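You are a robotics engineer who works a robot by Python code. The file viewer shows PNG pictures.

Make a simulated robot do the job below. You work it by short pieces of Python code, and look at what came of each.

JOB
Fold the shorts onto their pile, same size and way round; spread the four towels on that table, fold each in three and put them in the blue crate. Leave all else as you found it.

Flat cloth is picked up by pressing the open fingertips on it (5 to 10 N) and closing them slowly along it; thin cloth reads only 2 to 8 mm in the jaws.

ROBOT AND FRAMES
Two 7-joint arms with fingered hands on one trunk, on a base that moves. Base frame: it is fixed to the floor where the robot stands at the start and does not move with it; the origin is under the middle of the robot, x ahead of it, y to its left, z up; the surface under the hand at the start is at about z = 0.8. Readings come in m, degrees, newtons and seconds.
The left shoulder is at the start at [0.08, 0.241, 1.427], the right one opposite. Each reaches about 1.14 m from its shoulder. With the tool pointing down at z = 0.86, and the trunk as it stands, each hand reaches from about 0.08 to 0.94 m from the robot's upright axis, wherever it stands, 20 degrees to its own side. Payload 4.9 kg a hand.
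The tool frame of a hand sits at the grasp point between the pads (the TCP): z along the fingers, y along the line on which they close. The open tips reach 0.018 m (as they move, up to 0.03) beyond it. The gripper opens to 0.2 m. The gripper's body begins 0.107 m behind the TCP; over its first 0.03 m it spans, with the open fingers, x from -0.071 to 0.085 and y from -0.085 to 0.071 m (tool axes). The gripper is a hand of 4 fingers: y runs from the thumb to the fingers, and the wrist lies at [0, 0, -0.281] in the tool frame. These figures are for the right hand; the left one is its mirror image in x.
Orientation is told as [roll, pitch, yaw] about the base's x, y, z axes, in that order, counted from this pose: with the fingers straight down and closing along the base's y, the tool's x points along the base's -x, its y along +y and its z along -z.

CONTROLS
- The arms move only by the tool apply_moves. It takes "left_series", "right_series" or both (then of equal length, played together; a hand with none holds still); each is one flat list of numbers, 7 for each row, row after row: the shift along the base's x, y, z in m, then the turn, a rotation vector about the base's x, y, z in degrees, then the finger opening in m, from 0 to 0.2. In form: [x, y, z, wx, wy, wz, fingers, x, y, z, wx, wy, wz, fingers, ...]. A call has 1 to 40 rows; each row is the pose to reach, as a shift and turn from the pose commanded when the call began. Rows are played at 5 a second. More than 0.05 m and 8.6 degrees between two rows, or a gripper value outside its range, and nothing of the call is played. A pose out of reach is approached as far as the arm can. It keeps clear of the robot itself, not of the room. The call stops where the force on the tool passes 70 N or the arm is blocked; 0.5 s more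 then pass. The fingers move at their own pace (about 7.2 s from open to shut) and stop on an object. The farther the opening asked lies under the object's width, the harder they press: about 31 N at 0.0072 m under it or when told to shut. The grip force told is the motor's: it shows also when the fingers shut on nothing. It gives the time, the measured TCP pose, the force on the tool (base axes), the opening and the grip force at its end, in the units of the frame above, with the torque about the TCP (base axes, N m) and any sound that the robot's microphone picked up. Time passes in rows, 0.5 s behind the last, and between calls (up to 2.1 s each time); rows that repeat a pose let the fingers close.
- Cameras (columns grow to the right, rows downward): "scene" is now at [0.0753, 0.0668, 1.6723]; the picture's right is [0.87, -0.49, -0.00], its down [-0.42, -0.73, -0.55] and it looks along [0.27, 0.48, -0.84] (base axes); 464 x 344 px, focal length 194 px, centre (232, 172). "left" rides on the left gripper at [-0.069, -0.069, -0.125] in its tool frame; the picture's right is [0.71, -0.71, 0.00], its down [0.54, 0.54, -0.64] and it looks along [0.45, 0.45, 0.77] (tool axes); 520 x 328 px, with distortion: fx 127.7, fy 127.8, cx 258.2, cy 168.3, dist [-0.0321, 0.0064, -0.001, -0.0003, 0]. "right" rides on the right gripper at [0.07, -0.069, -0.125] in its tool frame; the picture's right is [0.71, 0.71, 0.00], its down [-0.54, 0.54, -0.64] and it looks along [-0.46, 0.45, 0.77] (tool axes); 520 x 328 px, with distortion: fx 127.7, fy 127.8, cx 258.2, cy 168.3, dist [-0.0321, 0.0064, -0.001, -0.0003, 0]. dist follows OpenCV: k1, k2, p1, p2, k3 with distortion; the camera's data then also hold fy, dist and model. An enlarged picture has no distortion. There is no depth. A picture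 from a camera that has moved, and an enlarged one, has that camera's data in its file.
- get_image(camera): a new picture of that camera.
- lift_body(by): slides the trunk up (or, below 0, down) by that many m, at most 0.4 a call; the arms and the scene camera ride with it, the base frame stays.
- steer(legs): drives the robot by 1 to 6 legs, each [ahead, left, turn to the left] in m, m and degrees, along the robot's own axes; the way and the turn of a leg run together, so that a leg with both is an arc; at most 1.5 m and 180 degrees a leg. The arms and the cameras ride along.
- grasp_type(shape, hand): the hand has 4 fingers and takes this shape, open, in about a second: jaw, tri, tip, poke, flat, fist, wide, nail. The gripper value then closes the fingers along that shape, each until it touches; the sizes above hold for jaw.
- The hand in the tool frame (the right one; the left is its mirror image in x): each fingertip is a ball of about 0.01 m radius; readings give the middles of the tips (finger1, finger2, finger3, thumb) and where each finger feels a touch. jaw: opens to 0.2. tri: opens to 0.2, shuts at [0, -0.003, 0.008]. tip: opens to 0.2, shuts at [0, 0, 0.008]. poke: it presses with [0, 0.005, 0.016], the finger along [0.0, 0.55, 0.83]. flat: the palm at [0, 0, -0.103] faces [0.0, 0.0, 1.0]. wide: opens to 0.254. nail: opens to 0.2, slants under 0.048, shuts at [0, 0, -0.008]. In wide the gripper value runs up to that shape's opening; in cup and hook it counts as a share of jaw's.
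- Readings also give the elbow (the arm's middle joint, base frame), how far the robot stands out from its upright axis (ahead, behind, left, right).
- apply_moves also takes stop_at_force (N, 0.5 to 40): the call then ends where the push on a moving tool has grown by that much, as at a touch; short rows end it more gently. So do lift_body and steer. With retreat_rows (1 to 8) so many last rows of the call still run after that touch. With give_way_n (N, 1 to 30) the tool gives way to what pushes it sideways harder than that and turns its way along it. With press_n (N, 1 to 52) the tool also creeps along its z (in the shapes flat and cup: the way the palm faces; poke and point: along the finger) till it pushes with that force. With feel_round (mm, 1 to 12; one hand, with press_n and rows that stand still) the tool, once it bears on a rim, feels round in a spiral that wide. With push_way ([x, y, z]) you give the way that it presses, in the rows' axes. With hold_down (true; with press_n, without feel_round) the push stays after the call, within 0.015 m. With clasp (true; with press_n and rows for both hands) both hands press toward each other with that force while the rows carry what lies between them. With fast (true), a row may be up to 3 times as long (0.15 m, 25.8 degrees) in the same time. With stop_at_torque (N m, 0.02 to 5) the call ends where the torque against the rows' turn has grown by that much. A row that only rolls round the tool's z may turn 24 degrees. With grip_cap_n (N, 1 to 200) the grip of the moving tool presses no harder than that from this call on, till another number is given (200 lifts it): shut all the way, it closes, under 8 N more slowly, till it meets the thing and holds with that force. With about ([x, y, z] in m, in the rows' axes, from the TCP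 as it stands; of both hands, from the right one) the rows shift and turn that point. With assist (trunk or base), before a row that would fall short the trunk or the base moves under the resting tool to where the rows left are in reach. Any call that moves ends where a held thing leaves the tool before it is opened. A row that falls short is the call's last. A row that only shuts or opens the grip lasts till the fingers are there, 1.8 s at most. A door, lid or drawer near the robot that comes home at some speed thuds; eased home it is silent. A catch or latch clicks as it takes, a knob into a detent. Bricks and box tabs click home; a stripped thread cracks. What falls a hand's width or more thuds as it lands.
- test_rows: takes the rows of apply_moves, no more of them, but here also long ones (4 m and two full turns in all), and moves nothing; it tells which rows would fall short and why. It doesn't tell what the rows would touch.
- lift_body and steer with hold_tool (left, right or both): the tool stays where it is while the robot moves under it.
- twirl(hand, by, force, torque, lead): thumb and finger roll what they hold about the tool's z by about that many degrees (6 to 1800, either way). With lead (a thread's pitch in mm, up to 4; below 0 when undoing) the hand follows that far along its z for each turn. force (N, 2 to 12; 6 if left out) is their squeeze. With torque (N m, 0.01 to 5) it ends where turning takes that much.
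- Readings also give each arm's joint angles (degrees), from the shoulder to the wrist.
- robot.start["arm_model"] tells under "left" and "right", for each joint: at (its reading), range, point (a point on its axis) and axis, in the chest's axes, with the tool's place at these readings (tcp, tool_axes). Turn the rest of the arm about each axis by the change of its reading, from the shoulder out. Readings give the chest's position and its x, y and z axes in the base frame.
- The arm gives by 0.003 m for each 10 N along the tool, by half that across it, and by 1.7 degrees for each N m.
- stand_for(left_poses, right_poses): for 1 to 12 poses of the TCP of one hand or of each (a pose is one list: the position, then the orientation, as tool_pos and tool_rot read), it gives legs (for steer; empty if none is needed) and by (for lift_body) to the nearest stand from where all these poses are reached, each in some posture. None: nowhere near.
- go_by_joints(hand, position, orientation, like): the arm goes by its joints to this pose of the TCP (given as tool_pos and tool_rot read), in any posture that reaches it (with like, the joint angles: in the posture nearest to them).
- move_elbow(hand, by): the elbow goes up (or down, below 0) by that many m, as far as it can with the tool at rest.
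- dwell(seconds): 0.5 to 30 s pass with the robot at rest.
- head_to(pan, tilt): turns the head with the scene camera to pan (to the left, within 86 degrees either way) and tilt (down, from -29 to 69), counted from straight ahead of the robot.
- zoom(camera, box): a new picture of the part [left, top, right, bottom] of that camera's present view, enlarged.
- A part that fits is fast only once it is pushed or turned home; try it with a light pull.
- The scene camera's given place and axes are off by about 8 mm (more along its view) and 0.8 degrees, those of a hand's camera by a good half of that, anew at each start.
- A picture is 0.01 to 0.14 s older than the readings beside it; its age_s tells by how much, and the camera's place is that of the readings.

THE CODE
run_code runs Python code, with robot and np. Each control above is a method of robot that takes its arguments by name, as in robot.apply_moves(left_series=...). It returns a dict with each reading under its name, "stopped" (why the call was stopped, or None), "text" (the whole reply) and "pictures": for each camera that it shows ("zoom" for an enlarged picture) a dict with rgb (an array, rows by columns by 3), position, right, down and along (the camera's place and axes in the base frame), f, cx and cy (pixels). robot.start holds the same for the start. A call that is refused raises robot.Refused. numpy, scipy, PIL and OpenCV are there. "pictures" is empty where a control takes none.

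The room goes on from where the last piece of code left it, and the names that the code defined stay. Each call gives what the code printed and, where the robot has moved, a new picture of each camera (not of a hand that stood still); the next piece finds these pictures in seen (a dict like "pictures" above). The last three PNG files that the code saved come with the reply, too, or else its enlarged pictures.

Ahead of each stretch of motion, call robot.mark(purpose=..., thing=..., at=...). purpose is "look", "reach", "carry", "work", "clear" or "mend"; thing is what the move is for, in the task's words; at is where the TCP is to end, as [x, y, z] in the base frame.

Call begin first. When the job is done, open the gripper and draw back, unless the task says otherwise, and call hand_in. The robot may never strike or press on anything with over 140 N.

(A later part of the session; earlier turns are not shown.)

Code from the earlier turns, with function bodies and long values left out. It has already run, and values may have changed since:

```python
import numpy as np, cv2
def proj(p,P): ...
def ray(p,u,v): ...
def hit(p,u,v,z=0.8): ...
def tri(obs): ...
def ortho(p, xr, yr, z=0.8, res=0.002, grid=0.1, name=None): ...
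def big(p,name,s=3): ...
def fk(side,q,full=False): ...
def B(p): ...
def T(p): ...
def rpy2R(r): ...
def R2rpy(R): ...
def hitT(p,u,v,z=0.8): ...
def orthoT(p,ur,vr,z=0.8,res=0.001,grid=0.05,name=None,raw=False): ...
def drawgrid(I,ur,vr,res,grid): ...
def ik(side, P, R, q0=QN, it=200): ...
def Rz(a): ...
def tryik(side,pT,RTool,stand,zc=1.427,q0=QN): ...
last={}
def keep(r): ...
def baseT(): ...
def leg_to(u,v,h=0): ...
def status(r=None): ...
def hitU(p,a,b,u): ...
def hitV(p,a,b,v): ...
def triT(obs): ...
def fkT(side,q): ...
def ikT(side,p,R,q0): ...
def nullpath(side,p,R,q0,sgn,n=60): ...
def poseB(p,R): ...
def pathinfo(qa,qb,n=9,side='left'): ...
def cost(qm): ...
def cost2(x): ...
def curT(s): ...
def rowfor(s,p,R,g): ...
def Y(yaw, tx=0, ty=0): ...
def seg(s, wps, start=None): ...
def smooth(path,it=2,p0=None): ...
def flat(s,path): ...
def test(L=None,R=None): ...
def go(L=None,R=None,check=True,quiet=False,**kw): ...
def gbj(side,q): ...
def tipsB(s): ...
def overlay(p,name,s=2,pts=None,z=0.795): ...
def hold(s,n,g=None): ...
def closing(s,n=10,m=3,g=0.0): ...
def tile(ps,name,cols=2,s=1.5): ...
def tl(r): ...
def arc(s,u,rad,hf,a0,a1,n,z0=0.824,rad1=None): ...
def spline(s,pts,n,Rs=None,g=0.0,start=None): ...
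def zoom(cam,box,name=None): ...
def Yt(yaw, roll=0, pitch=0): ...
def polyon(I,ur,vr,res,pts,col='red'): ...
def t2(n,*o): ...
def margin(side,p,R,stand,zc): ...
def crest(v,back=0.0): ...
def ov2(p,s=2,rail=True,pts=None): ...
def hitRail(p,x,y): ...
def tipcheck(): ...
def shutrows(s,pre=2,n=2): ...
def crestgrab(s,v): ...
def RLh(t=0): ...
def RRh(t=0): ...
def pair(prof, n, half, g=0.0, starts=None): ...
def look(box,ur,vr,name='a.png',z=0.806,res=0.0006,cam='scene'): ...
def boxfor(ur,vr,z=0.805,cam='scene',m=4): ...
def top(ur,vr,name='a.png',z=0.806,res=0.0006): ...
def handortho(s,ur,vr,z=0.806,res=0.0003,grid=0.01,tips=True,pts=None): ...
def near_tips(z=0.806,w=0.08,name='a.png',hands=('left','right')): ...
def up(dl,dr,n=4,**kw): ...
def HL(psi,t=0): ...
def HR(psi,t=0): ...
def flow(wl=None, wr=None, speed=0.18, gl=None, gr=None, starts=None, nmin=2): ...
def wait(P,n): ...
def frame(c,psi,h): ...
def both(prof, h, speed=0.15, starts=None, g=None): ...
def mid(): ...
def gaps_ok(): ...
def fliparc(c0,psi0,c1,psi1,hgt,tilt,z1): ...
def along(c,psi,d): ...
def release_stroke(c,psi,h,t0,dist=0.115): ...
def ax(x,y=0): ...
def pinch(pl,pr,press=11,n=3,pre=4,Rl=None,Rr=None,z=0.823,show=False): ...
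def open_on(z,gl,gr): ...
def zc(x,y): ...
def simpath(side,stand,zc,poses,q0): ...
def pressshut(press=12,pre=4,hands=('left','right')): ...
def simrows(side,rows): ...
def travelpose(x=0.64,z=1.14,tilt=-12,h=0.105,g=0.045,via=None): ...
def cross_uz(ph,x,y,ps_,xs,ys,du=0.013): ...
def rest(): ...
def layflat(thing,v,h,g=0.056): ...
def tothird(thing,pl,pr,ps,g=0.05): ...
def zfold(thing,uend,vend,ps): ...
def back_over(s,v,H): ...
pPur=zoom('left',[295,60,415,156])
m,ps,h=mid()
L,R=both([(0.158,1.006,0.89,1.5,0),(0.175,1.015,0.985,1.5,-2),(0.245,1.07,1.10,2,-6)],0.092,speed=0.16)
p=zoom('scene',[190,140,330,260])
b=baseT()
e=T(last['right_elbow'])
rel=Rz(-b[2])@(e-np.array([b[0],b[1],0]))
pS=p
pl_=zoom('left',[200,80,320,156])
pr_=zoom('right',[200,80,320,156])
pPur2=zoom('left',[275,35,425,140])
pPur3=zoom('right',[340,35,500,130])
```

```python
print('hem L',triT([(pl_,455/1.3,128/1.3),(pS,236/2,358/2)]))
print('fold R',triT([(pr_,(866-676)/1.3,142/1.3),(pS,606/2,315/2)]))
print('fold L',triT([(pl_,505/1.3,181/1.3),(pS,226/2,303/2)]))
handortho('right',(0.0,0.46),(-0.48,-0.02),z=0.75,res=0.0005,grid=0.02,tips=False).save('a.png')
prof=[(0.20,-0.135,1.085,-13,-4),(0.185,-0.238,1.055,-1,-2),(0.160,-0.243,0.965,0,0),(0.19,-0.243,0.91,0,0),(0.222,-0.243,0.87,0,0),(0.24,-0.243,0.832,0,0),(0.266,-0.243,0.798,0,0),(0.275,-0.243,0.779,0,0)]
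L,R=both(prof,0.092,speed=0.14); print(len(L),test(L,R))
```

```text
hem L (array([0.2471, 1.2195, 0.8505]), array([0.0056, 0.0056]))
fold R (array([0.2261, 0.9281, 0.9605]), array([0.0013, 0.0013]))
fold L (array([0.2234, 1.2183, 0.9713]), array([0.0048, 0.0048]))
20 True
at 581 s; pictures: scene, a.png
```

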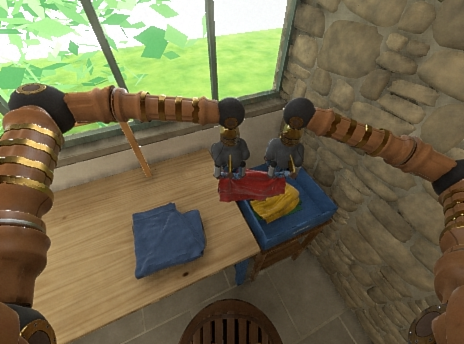

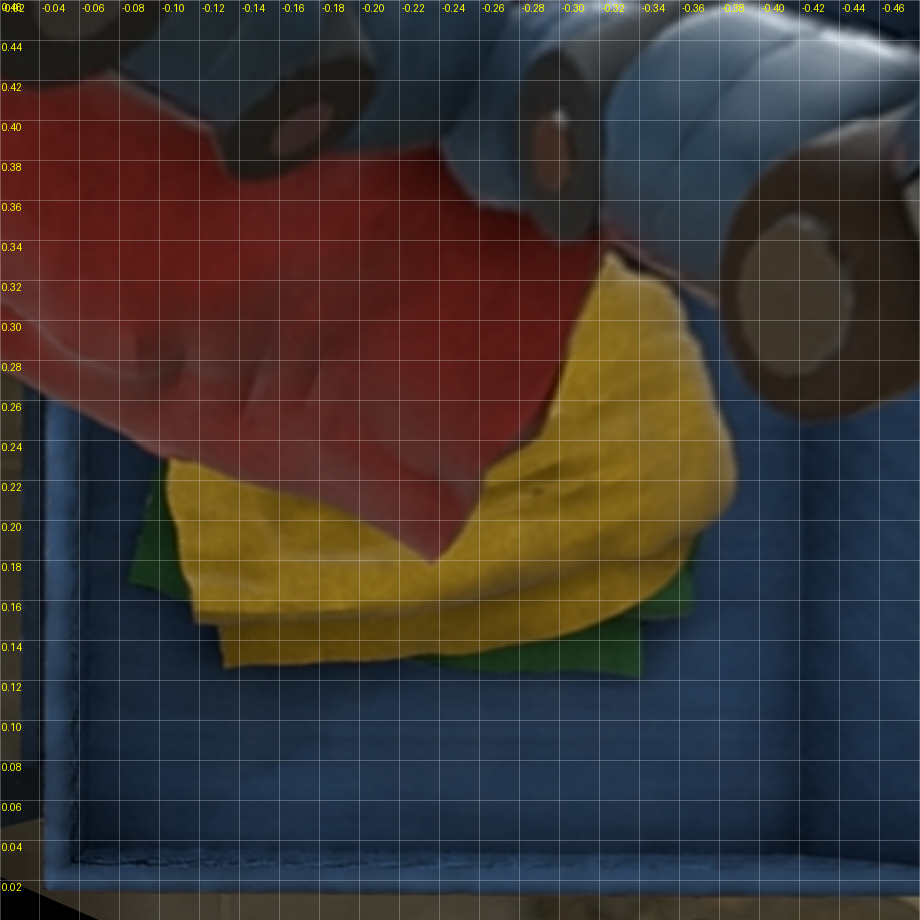

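```python
prof=[(0.20,-0.135,1.10,-13,-4),(0.18,-0.236,1.075,-1,-2),(0.158,-0.243,0.972,1,0),(0.186,-0.243,0.912,2,0),(0.216,-0.243,0.872,2,0),(0.235,-0.243,0.834,2,0),(0.261,-0.243,0.800,2,0),(0.270,-0.243,0.782,2,0)]
L,R=both(prof,0.092,speed=0.14)
robot.mark(purpose='carry',thing='red towel',at=B([0.27,-0.243,0.782]).tolist())
go(L,R)
top((0.0,0.46),(-0.48,-0.02),'a.png',z=0.765,res=0.0005)
ims=[handortho('left',(0.08,0.30),(-0.27,-0.05),z=0.765,res=0.22/650,grid=0.02),handortho('right',(0.08,0.30),(-0.43,-0.21),z=0.765,res=0.22/650,grid=0.02)]
tile(ims,'b.png',s=1)
```

```text
t 585.6 stopped None base [ -0.318   0.276 -24.   ] chest z 1.4175
left [ 0.2662 -0.1519  0.7824] [ 1.00e-01  1.00e-01 -1.33e+02] F [-0.7 -2.9  1.8] gap 0.0291 gf 31.0 q [-7, 68, -104, 49, 81, -66, 42] el [0.19 0.22 1.24]
right [ 0.272  -0.3344  0.7823] [  0.2   0.  -43.4] F [0.7 2.9 2.9] gap 0.0238 gf 30.9 q [38, 62, -95, 59, 68, -72, -45] el [-0.12 -0.3   1.21]
at 586 s; pictures: scene, right, left, a.png, b.png
```

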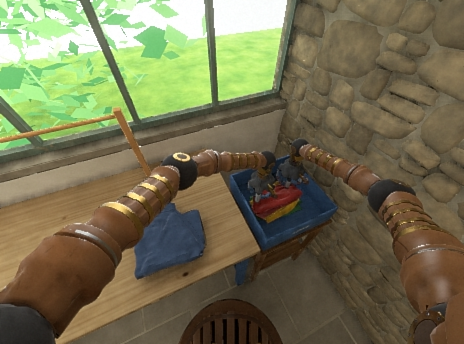

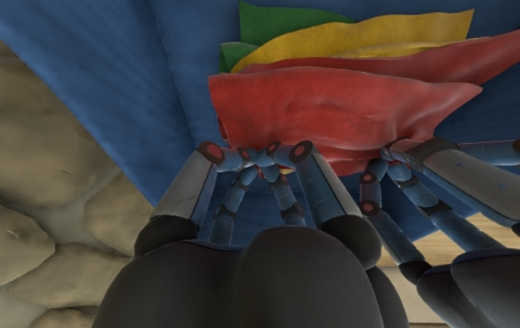

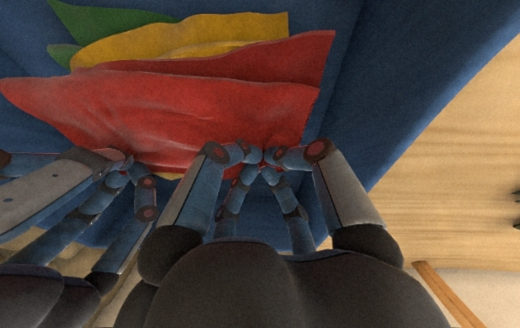

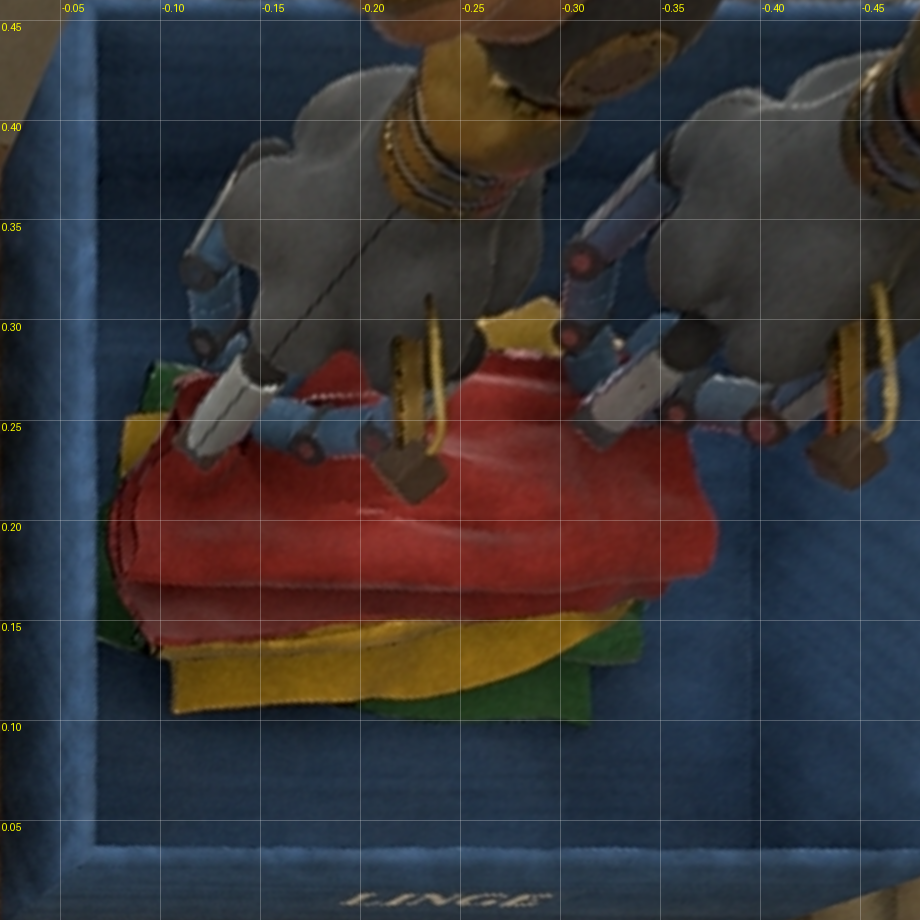

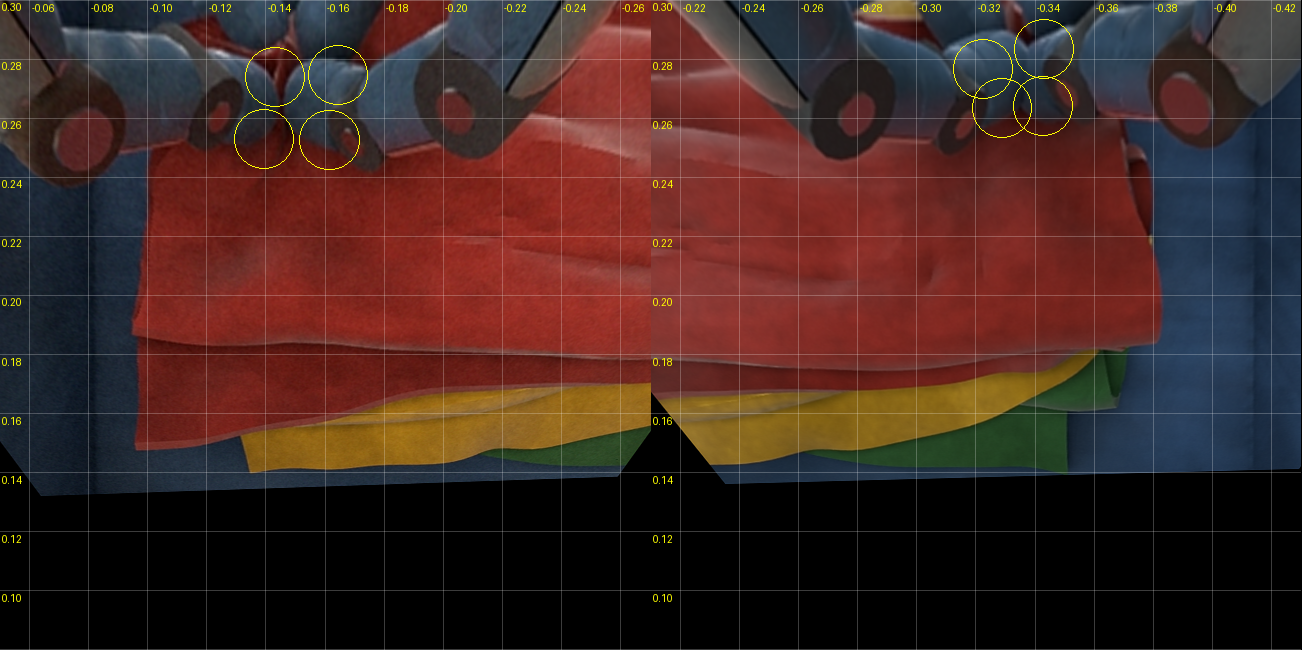

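```python
robot.mark(purpose='clear',thing='red towel',at=B([0.279,-0.243,0.86]).tolist())
L,R=both([(0.279,-0.243,0.777,2,0)],0.092,speed=0.08)
L+=[(L[-1][0],L[-1][1],0.066)]; R+=[(R[-1][0],R[-1][1],0.066)]
go(L,R)
for k in range(3):
    if min(last['left_finger_gap'],last['right_finger_gap'])>0.062: break
    go(hold('left',1),hold('right',1),quiet=True)
L,R=both([(0.279,-0.243,0.82,2,0),(0.285,-0.24,0.90,0,0)],0.092,speed=0.16)
go(L,R)
top((0.0,0.46),(-0.48,-0.02),'a.png',z=0.765,res=0.0005)
```

```text
t 589.0 stopped None base [ -0.318   0.276 -24.   ] chest z 1.4174
left [ 0.2766 -0.1502  0.7765] [ 0.00e+00  1.00e-01 -1.33e+02] F [1.6 0.8 1.3] gap 0.0431 gf 1.4 q [-7, 68, -103, 47, 81, -65, 40] el [0.18 0.22 1.24]
right [ 0.2828 -0.3351  0.7769] [  0.    0.  -42.7] F [ 2.3 -0.8  2.2] gap 0.0459 gf 1.4 q [36, 62, -94, 56, 68, -71, -47] el [-0.11 -0.3   1.21]
t 593.3 stopped None base [ -0.318   0.276 -24.   ] chest z 1.4176
left [ 0.285  -0.1473  0.9004] [   0.     0.  -134.8] F [ 0.5 -0.3 -1.2] gap 0.0658 gf 0.1 q [0, 77, -102, 62, 83, -73, 44] el [0.23 0.25 1.31]
right [ 0.2848 -0.3324  0.9004] [ -0.2   0.  -44.6] F [3.5 0.6 2.5] gap 0.065 gf 0.0 q [41, 70, -93, 70, 72, -81, -38] el [-0.13 -0.34  1.26]
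at 593 s; pictures: scene, right, left, a.png
```

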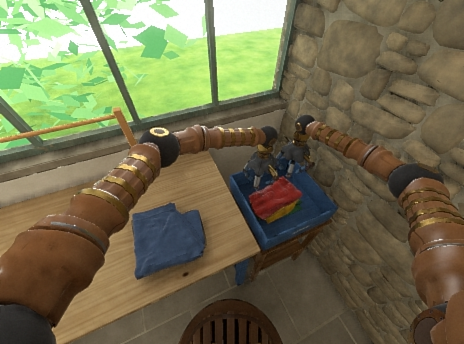

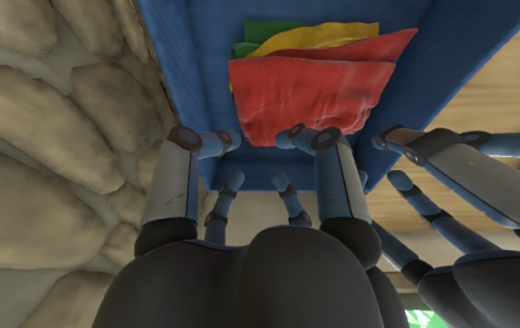

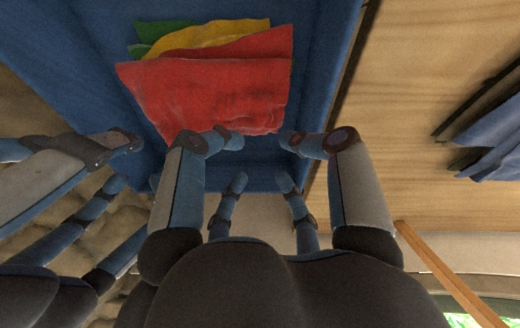

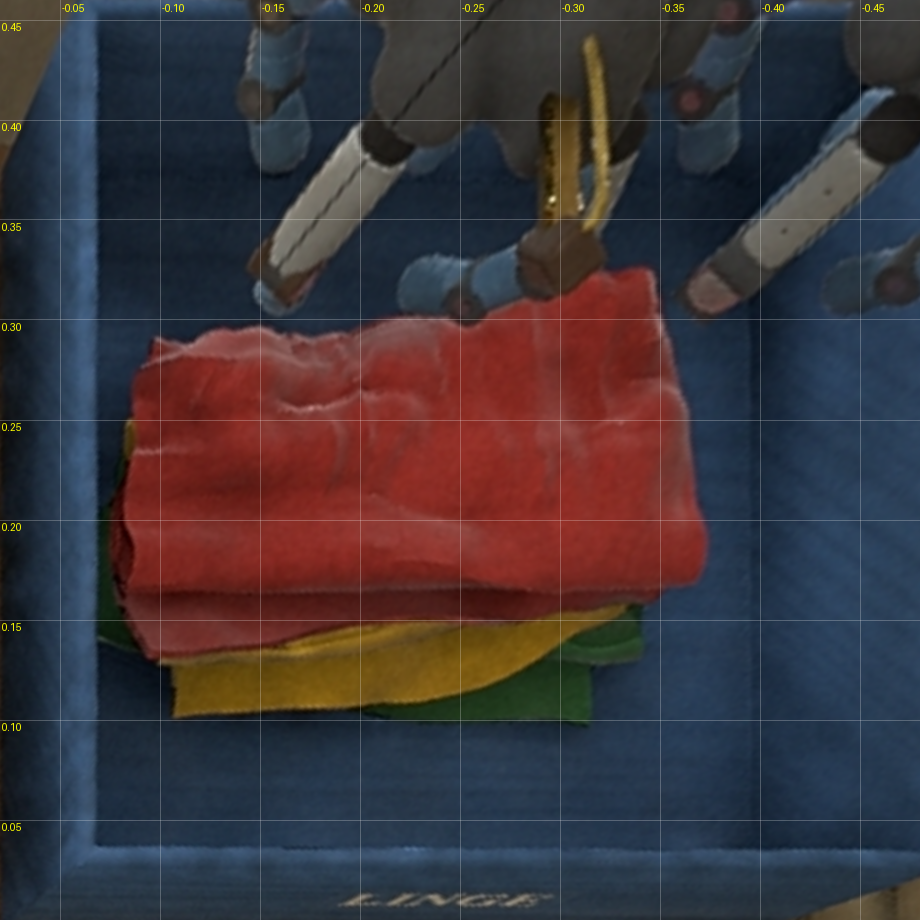

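```python
cL=zoom('left',[100,5,310,150]); cR=zoom('right',[215,5,425,150]); tile([cL,cR],'a.png',s=1.4)
big(pPur2,'b.png',3); big(pPur3,'c.png',3)
print([ (T(p['position']).round(3)) for p in (pPur,pPur2,pPur3)])
```

```text
[array([0.031, 1.082, 1.25 ]), array([0.133, 1.159, 1.211]), array([0.138, 0.973, 1.211])]
at 593 s; pictures: a.png, b.png, c.png
```

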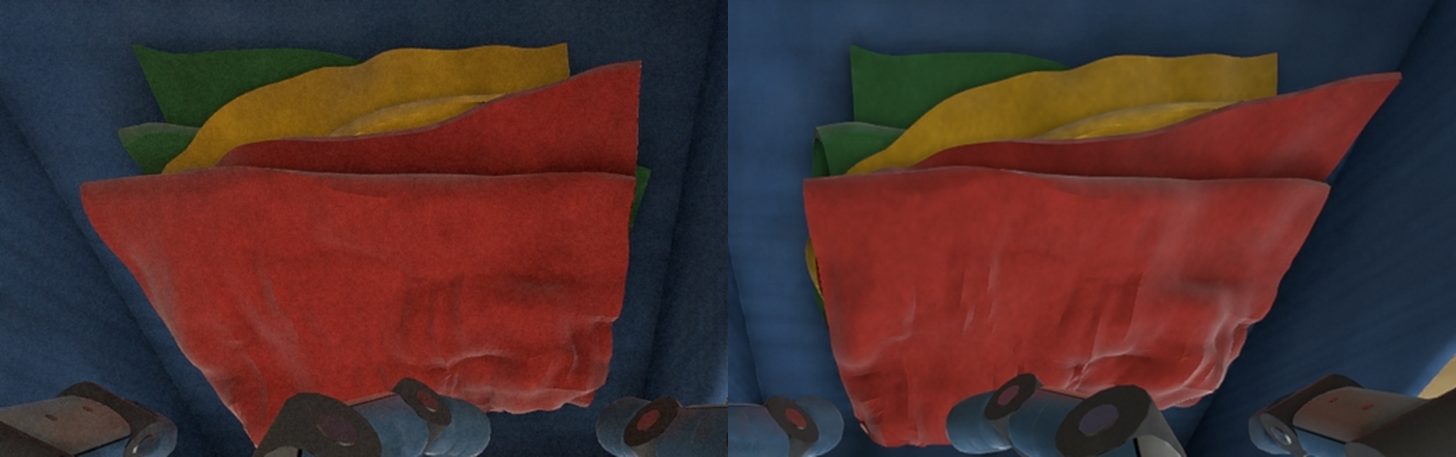

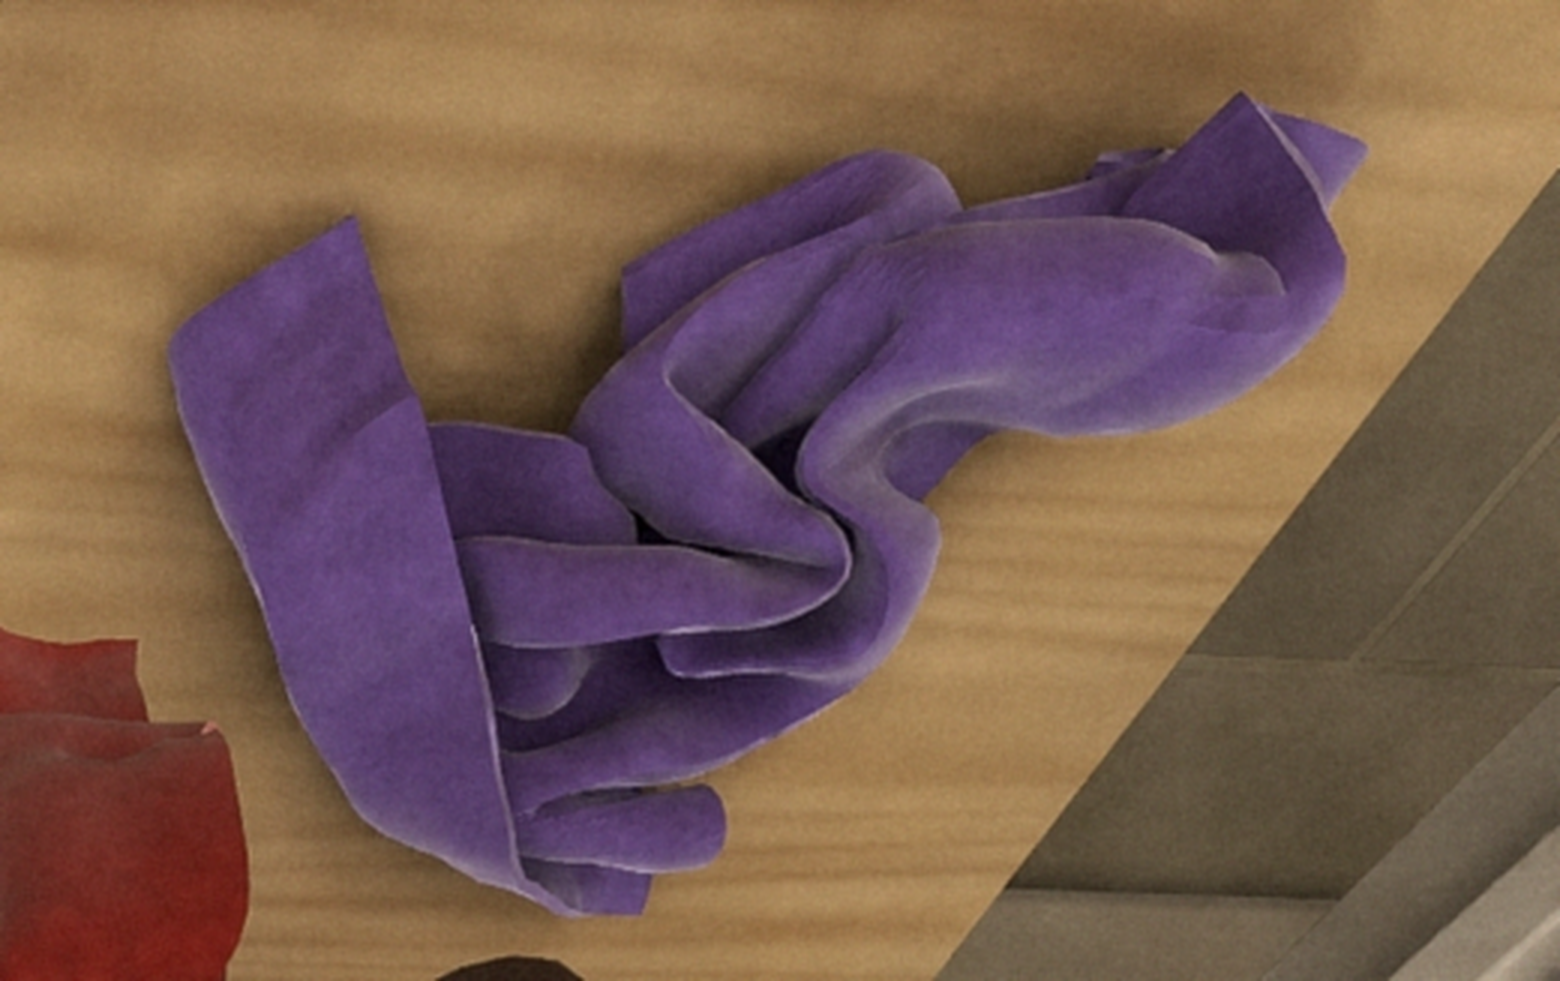

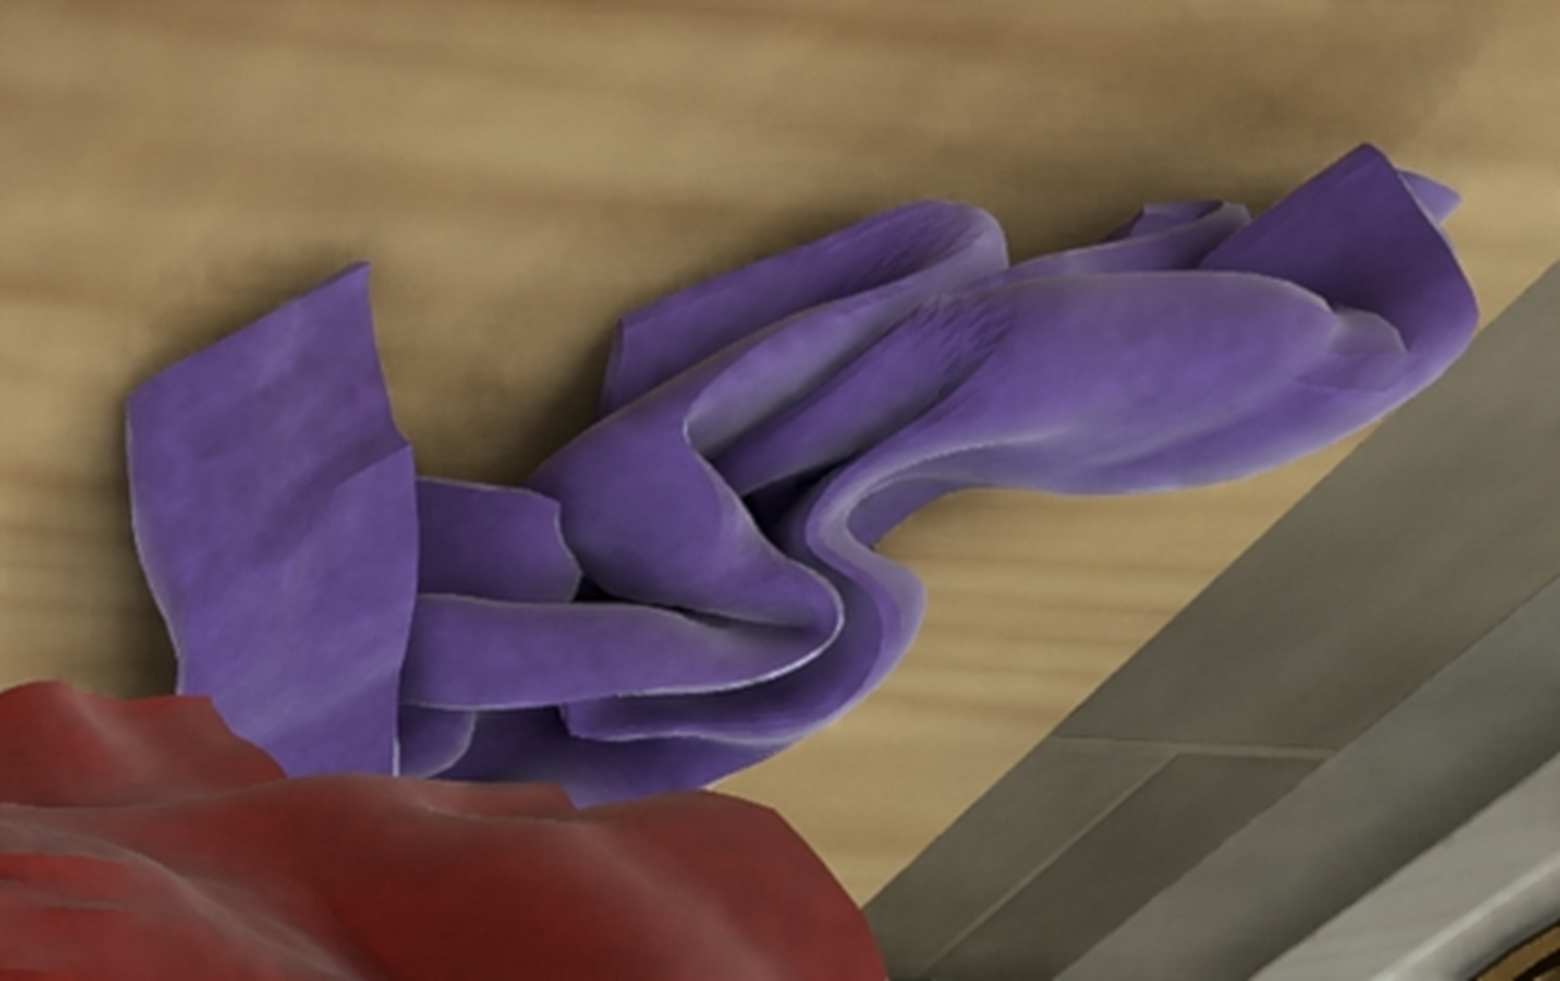

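```python
for nm,a,b in [('red near fold L',(635/1.4,177/1.4),((1329-728)/1.4,183/1.4)),('red near fold R',(81/1.4,183/1.4),((804-728)/1.4,180/1.4)),('red hem L',(640/1.4,61/1.4),((1400-728)/1.4,72/1.4)),('yel hem L',(567/1.4,43/1.4),((1277-728)/1.4,53/1.4)),('green hem R',(134/1.4,43/1.4),((850-728)/1.4,44/1.4)),('red far L',(606/1.4,385/1.4),((1218-728)/1.4,388/1.4))]:
    print(nm,triT([(cL,*a),(cR,*b)]))
for nm,a,b in [('A1',(355,215),(368,262)),('A2',(170,345),(127,400)),('notch',(415,395),(410,445)),('C1',(1242,92),(1367,143)),('C2',(1367,148),(1461,197)),('D',(623,270),(622,320)),('E',(587,447),(560,503)),('F',(668,372),(685,432)),('G',(850,560),(843,610)),('H',(672,672),(572,735))]:
    print(nm,triT([(pPur2,a[0]/3,a[1]/3),(pPur3,b[0]/3,b[1]/3)]))
robot.mark(purpose='reach',thing='purple towel',at=B([0.295,1.22,1.14]).tolist())
L,R=travelpose(via=[(0.29,-0.22,0.97,-4,0,0.097)],g=0.05)
go(L,R)
if rest(): status(robot.steer(legs=[leg_to(-0.345,1.22,0)]))
```

```text
red near fold L (array([ 0.1825, -0.0902,  0.7391]), array([0.0007, 0.0007]))
red near fold R (array([ 0.1846, -0.3802,  0.7612]), array([0.0021, 0.0021]))
red hem L (array([ 0.1428, -0.0978,  0.7537]), array([0.0003, 0.0003]))
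yel hem L (array([ 0.1289, -0.1291,  0.707 ]), array([0.0003, 0.0003]))
green hem R (array([ 0.1285, -0.3575,  0.7083]), array([0.0015, 0.0015]))
red far L (array([ 0.2986, -0.0924,  0.7432]), array([0.0007, 0.0007]))
A1 (array([0.1585, 1.2793, 0.7853]), array([0.0004, 0.0004]))
A2 (array([0.1898, 1.2339, 0.7824]), array([0.0006, 0.0006]))
notch (array([0.1943, 1.3022, 0.8073]), array([0.0001, 0.0001]))
C1 (array([0.1267, 1.487 , 0.8071]), array([0.0015, 0.0015]))
C2 (array([0.135 , 1.5385, 0.7952]), array([0.0013, 0.0013]))
D (array([0.1677, 1.3618, 0.78  ]), array([0.0007, 0.0007]))
E (array([0.2064, 1.3607, 0.8007]), array([0.0005, 0.0005]))
F (array([0.1868, 1.3697, 0.8125]), array([0.0012, 0.0012]))
G (array([0.2257, 1.4406, 0.8248]), array([0.0008, 0.0008]))
H (array([0.269 , 1.4203, 0.7983]), array([0.0002, 0.0002]))
t 596.0 stopped None base [ -0.318   0.276 -24.   ] chest z 1.4177
left [0.3093 0.1119 1.1403] [   8.4    8.4 -158.8] F [-1.1  0.7 -0.7] gap 0.0498 gf 0.0 q [40, 98, -95, 118, 82, -79, 34] el [0.29 0.55 1.47]
right [ 0.2236 -0.0797  1.1398] [  8.3  -8.5 -70. ] F [-0.   1.3 -0.5] gap 0.0501 gf 0.0 q [40, 79, -82, 118, 72, -99, 30] el [-0.11 -0.35  1.34]
t 601.3 stopped None base [-0.359  1.216  1.1  ] chest z 1.4177
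left [0.278  1.3332 1.1404] [   8.3    8.4 -133.6] F [-0.4  1.  -0.1] gap 0.0498 gf 0.1 q [40, 98, -95, 118, 82, -79, 34] el [0.08 1.72 1.47]
right [0.2825 1.1237 1.14  ] [  8.4  -8.5 -44.7] F [1.8 0.2 0.1] gap 0.0501 gf 0.1 q [40, 79, -82, 118, 72, -99, 30] el [0.1  0.74 1.34]
at 601 s; pictures: scene, right, left
```

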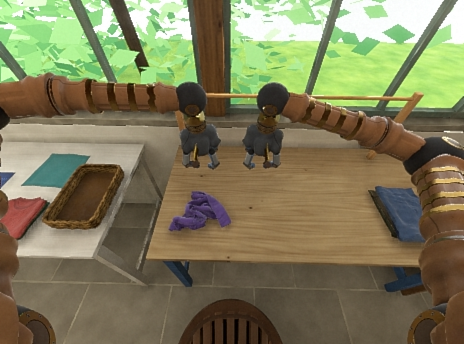

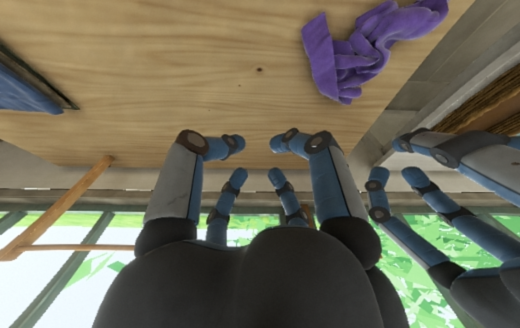

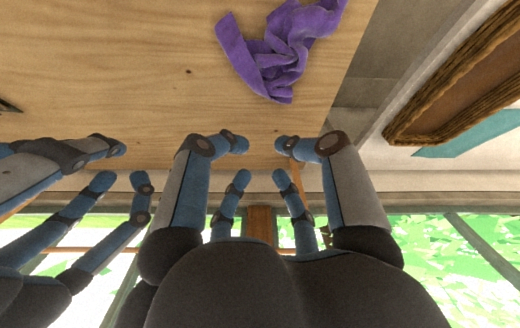

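```python
q1=zoom('left',[195,0,365,110]); q2=zoom('right',[290,0,460,110]); q3=zoom('scene',[160,180,240,240])
big(q1,'a.png',3); big(q2,'b.png',3); big(q3,'c.png',3)
```

```text
at 601 s; pictures: a.png, b.png, c.png
```

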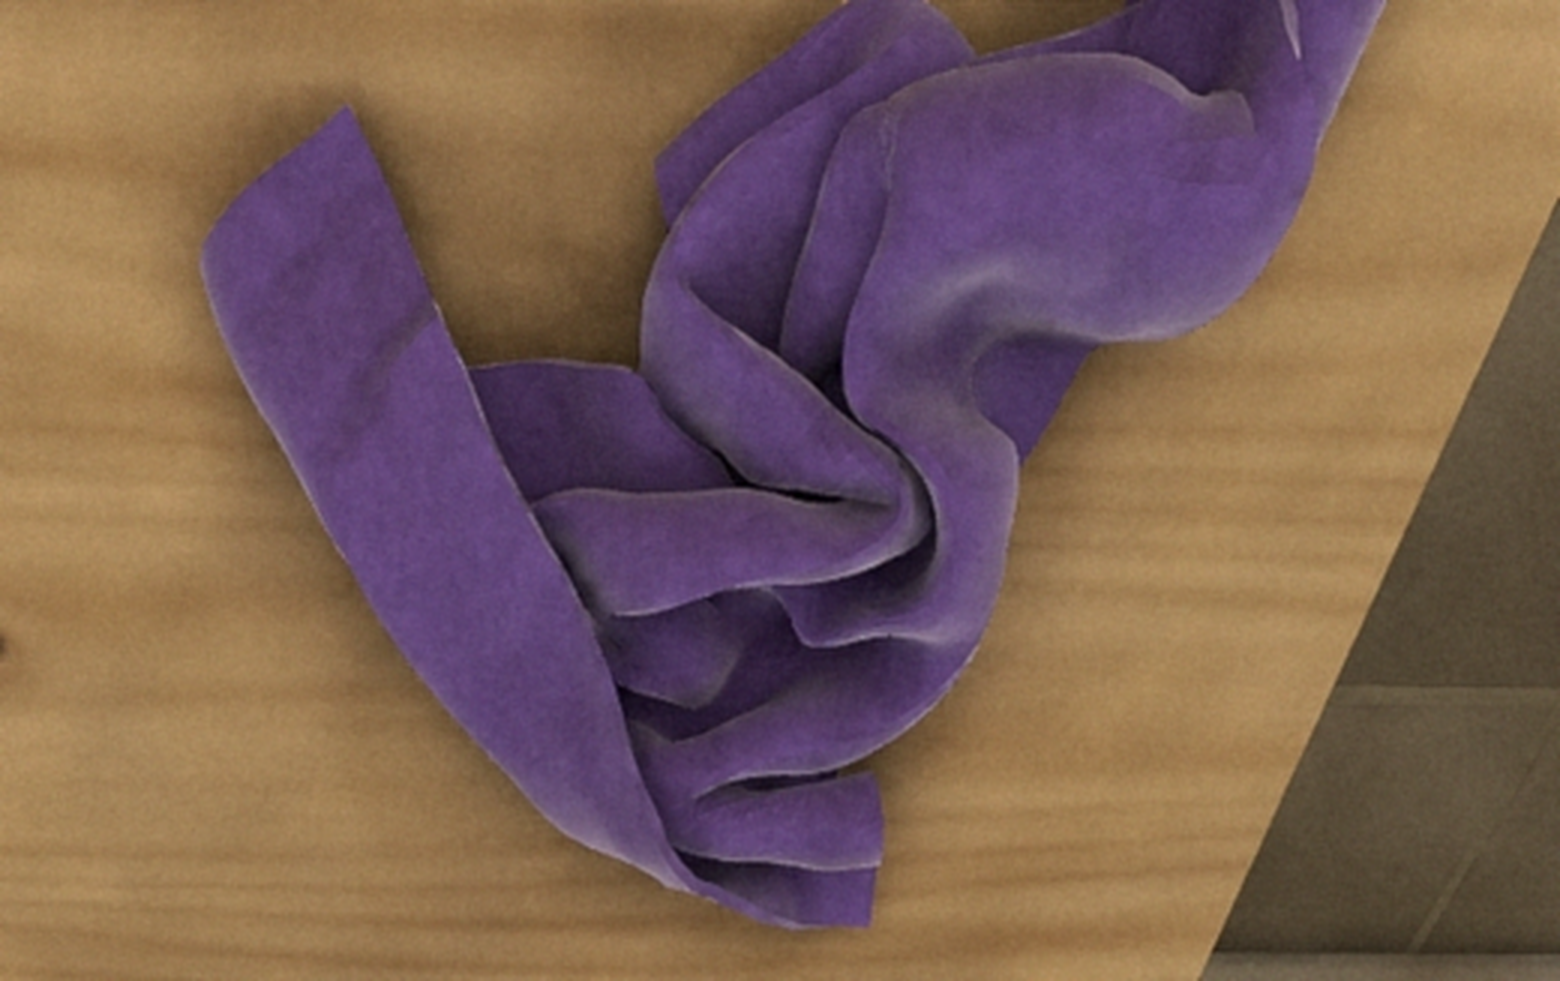

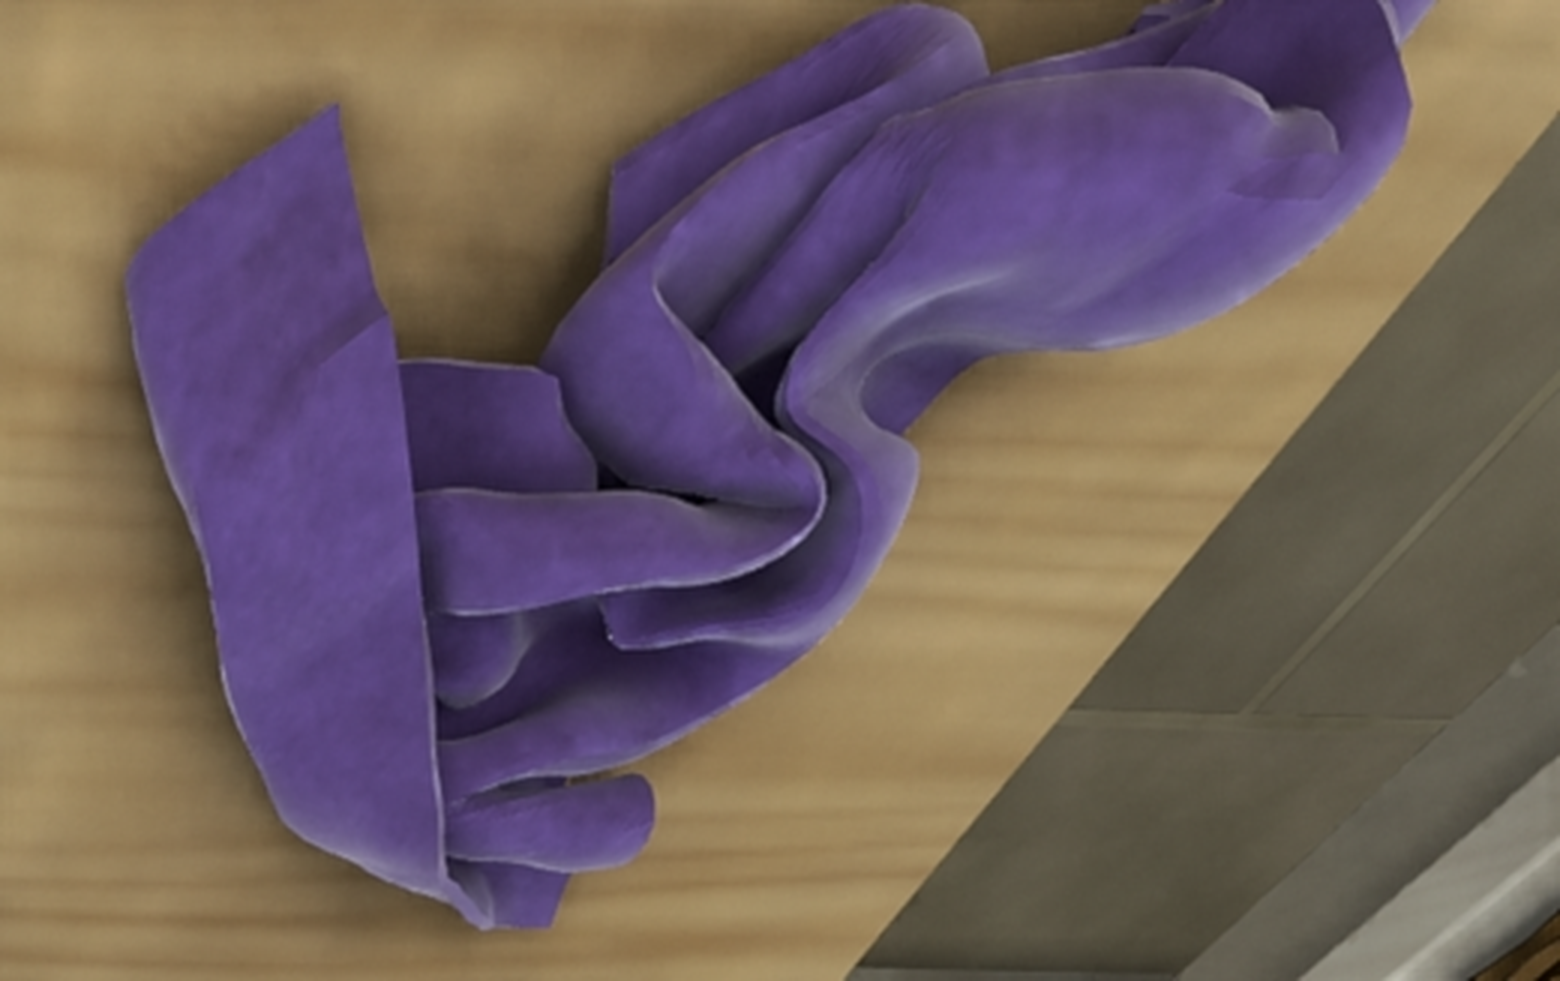

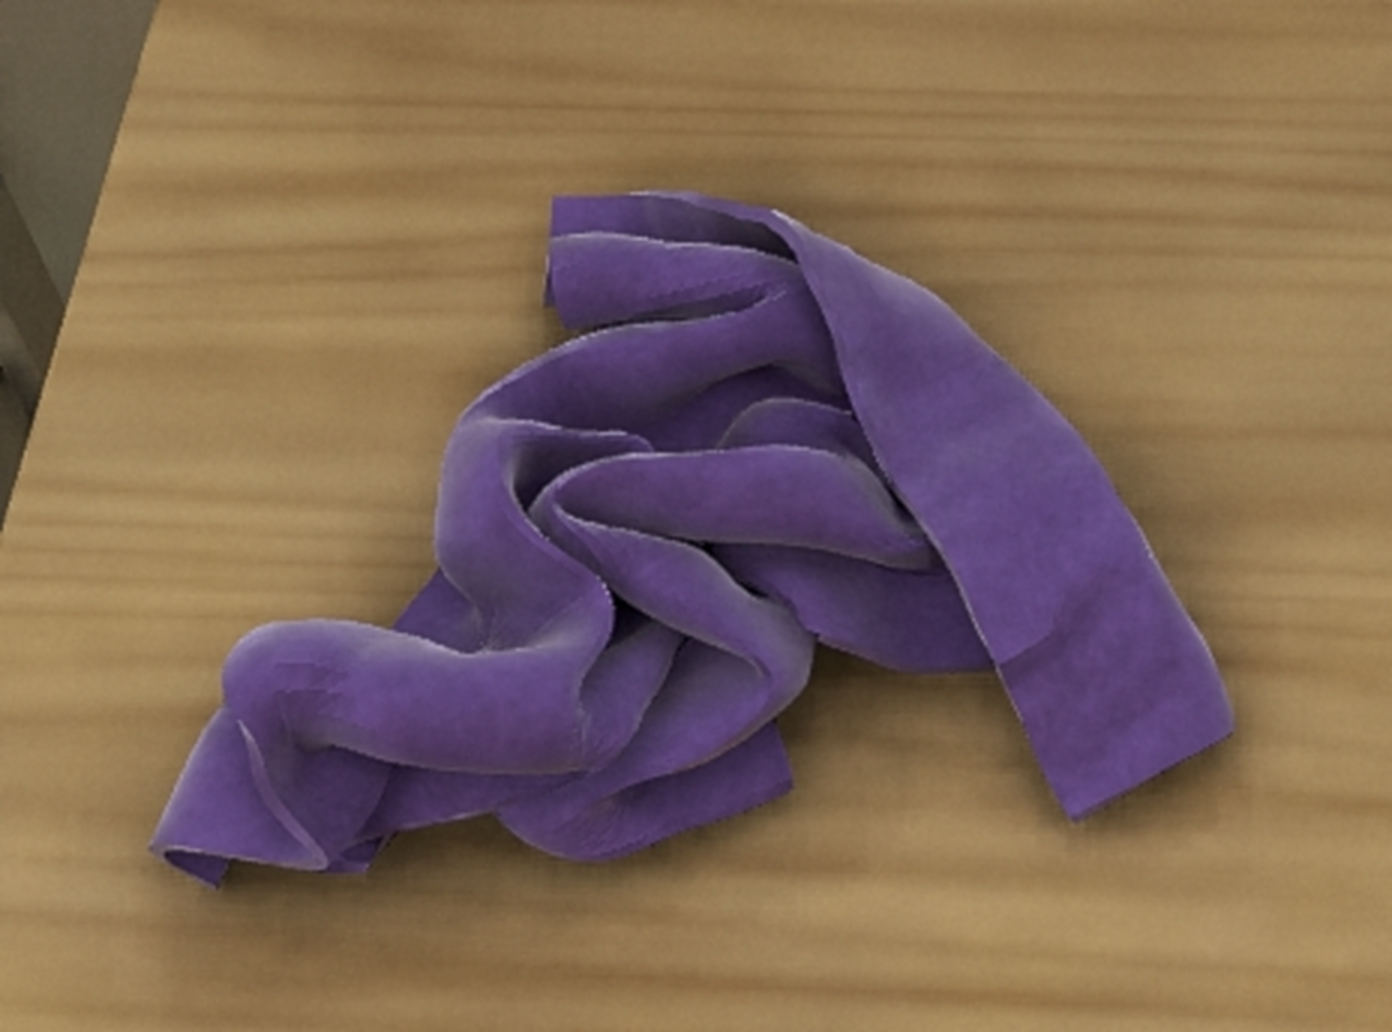

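```python
pts={'A1':((347,104),(336,102),(1073,820)),'A2':((203,255),(128,272),(1234,733)),'notch':((438,318),(388,317),(1000,663)),'B':((869,926),(550,925),(553,197)),'ridge':((678,858),(445,880),(778,212)),'w':((790,926),(485,929),(640,192)),'E':((637,370),(557,378),None),'H':((806,643),(615,646),(635,434)),'F':((682,282),(655,285),(768,678)),'D':((655,162),(613,170),(793,785)),'fing':((880,862),(640,858),(553,240))}
for k,(a,b,c) in pts.items():
    o=[(q1,a[0]/3,a[1]/3),(q2,b[0]/3,b[1]/3)]
    print(k,triT(o)[0], triT([o[0],(q3,c[0]/3,c[1]/3)]) if c else None, hitT(q1,a[0]/3,a[1]/3,0.806).round(3))
handortho('left',(0.12,0.40),(1.19,1.51),z=0.815,res=0.00028,grid=0.02,tips=False).save('a.png')
```

```text
A1 [0.1584 1.271  0.7931] (array([0.1571, 1.2717, 0.7739]), array([0.0036, 0.0036])) [0.159 1.273 0.806]
A2 [0.1866 1.2267 0.7907] (array([0.1839, 1.2268, 0.7762]), array([0.0038, 0.0038])) [0.184 1.23  0.806]
notch [0.1937 1.2929 0.8163] (array([0.1944, 1.294 , 0.7948]), array([0.0032, 0.0032])) [0.195 1.292 0.806]
B [0.3643 1.4511 0.7892] (array([0.3899, 1.4651, 0.7346]), array([0.0005, 0.0005])) [0.357 1.447 0.806]
ridge [0.3219 1.3662 0.8419] (array([0.323 , 1.369 , 0.8293]), array([0.0019, 0.0019])) [0.333 1.369 0.806]
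w [0.3593 1.4162 0.8027] (array([0.3842, 1.4297, 0.7472]), array([0.0028, 0.0028])) [0.358 1.416 0.806]
E [0.2041 1.3471 0.8125] None [0.204 1.347 0.806]
H [0.2662 1.4059 0.8074] (array([0.272 , 1.4119, 0.7829]), array([0.0019, 0.0019])) [0.266 1.406 0.806]
F [0.1863 1.3577 0.8215] (array([0.1876, 1.361 , 0.7942]), array([0.0016, 0.0016])) [0.187 1.359 0.806]
D [0.1676 1.3508 0.7893] (array([0.1669, 1.3537, 0.7695]), array([0.0022, 0.0022])) [0.167 1.35  0.806]
fing [0.3224 1.4391 0.8308] (array([0.345 , 1.452 , 0.7774]), array([0.0012, 0.0012])) [0.334 1.446 0.806]
at 601 s; pictures: a.png
```

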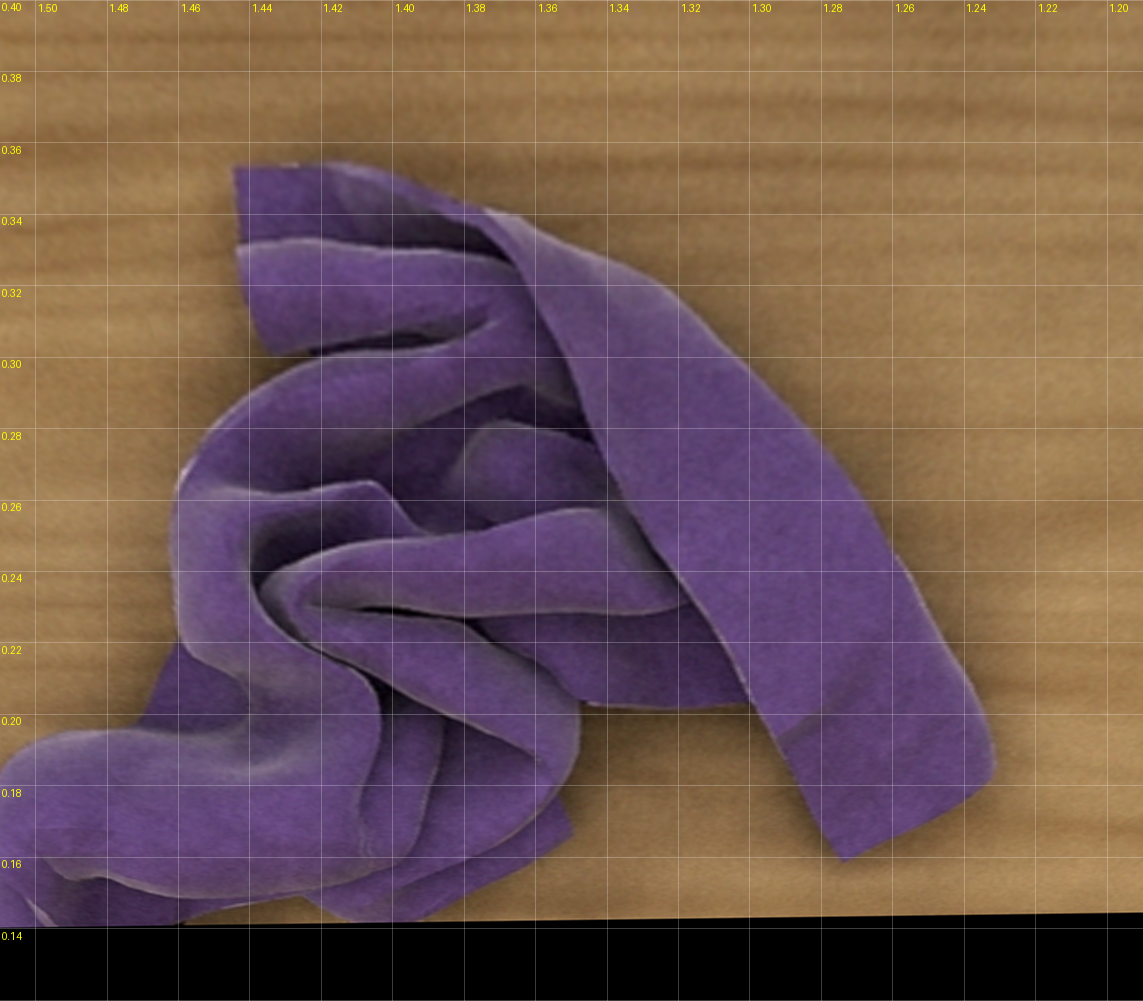

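```python
wl=[((0.335,1.385,1.0),HL(-8,-5)),((0.351,1.406,0.893),HL(-12))]
wr=[((0.222,1.22,0.99),HR(-38,-5)),((0.203,1.2685,0.88),HR(-54))]
L,R=flow(wl,wr,speed=0.2,gl=0.042,gr=0.046)
L2=L+seg('left',[(3,(0.351,1.406,0.822),None,None)],start=L[-1]); R2=R+seg('right',[(3,(0.203,1.2685,0.824),None,None)],start=R[-1])
print(test(L2,R2))
robot.mark(purpose='reach',thing='purple towel',at=B([0.277,1.337,0.825]).tolist())
go(L,R)
near_tips(z=0.815,name='b.png')
z1=zoom('left',[180,70,340,170]); z2=zoom('right',[180,70,340,170]); tile([z1,z2],'a.png',s=1.4)
```

```text
True
t 604.7 stopped None base [-0.359  1.216  1.1  ] chest z 1.4183
left [0.3516 1.4058 0.8925] [ 2.000e-01  1.000e-01 -1.468e+02] F [-0.6  1.2  0.5] gap 0.0423 gf 0.0 q [36, 80, -110, 88, 80, -69, -2] el [0.09 1.69 1.33]
right [0.2029 1.2688 0.88  ] [ -0.1  -0.3 -98.7] F [1.3 1.7 1.1] gap 0.0454 gf 0.1 q [24, 58, -96, 101, 57, -91, 88] el [0.09 0.87 1.18]
at 605 s; pictures: scene, right, left, b.png, a.png
```

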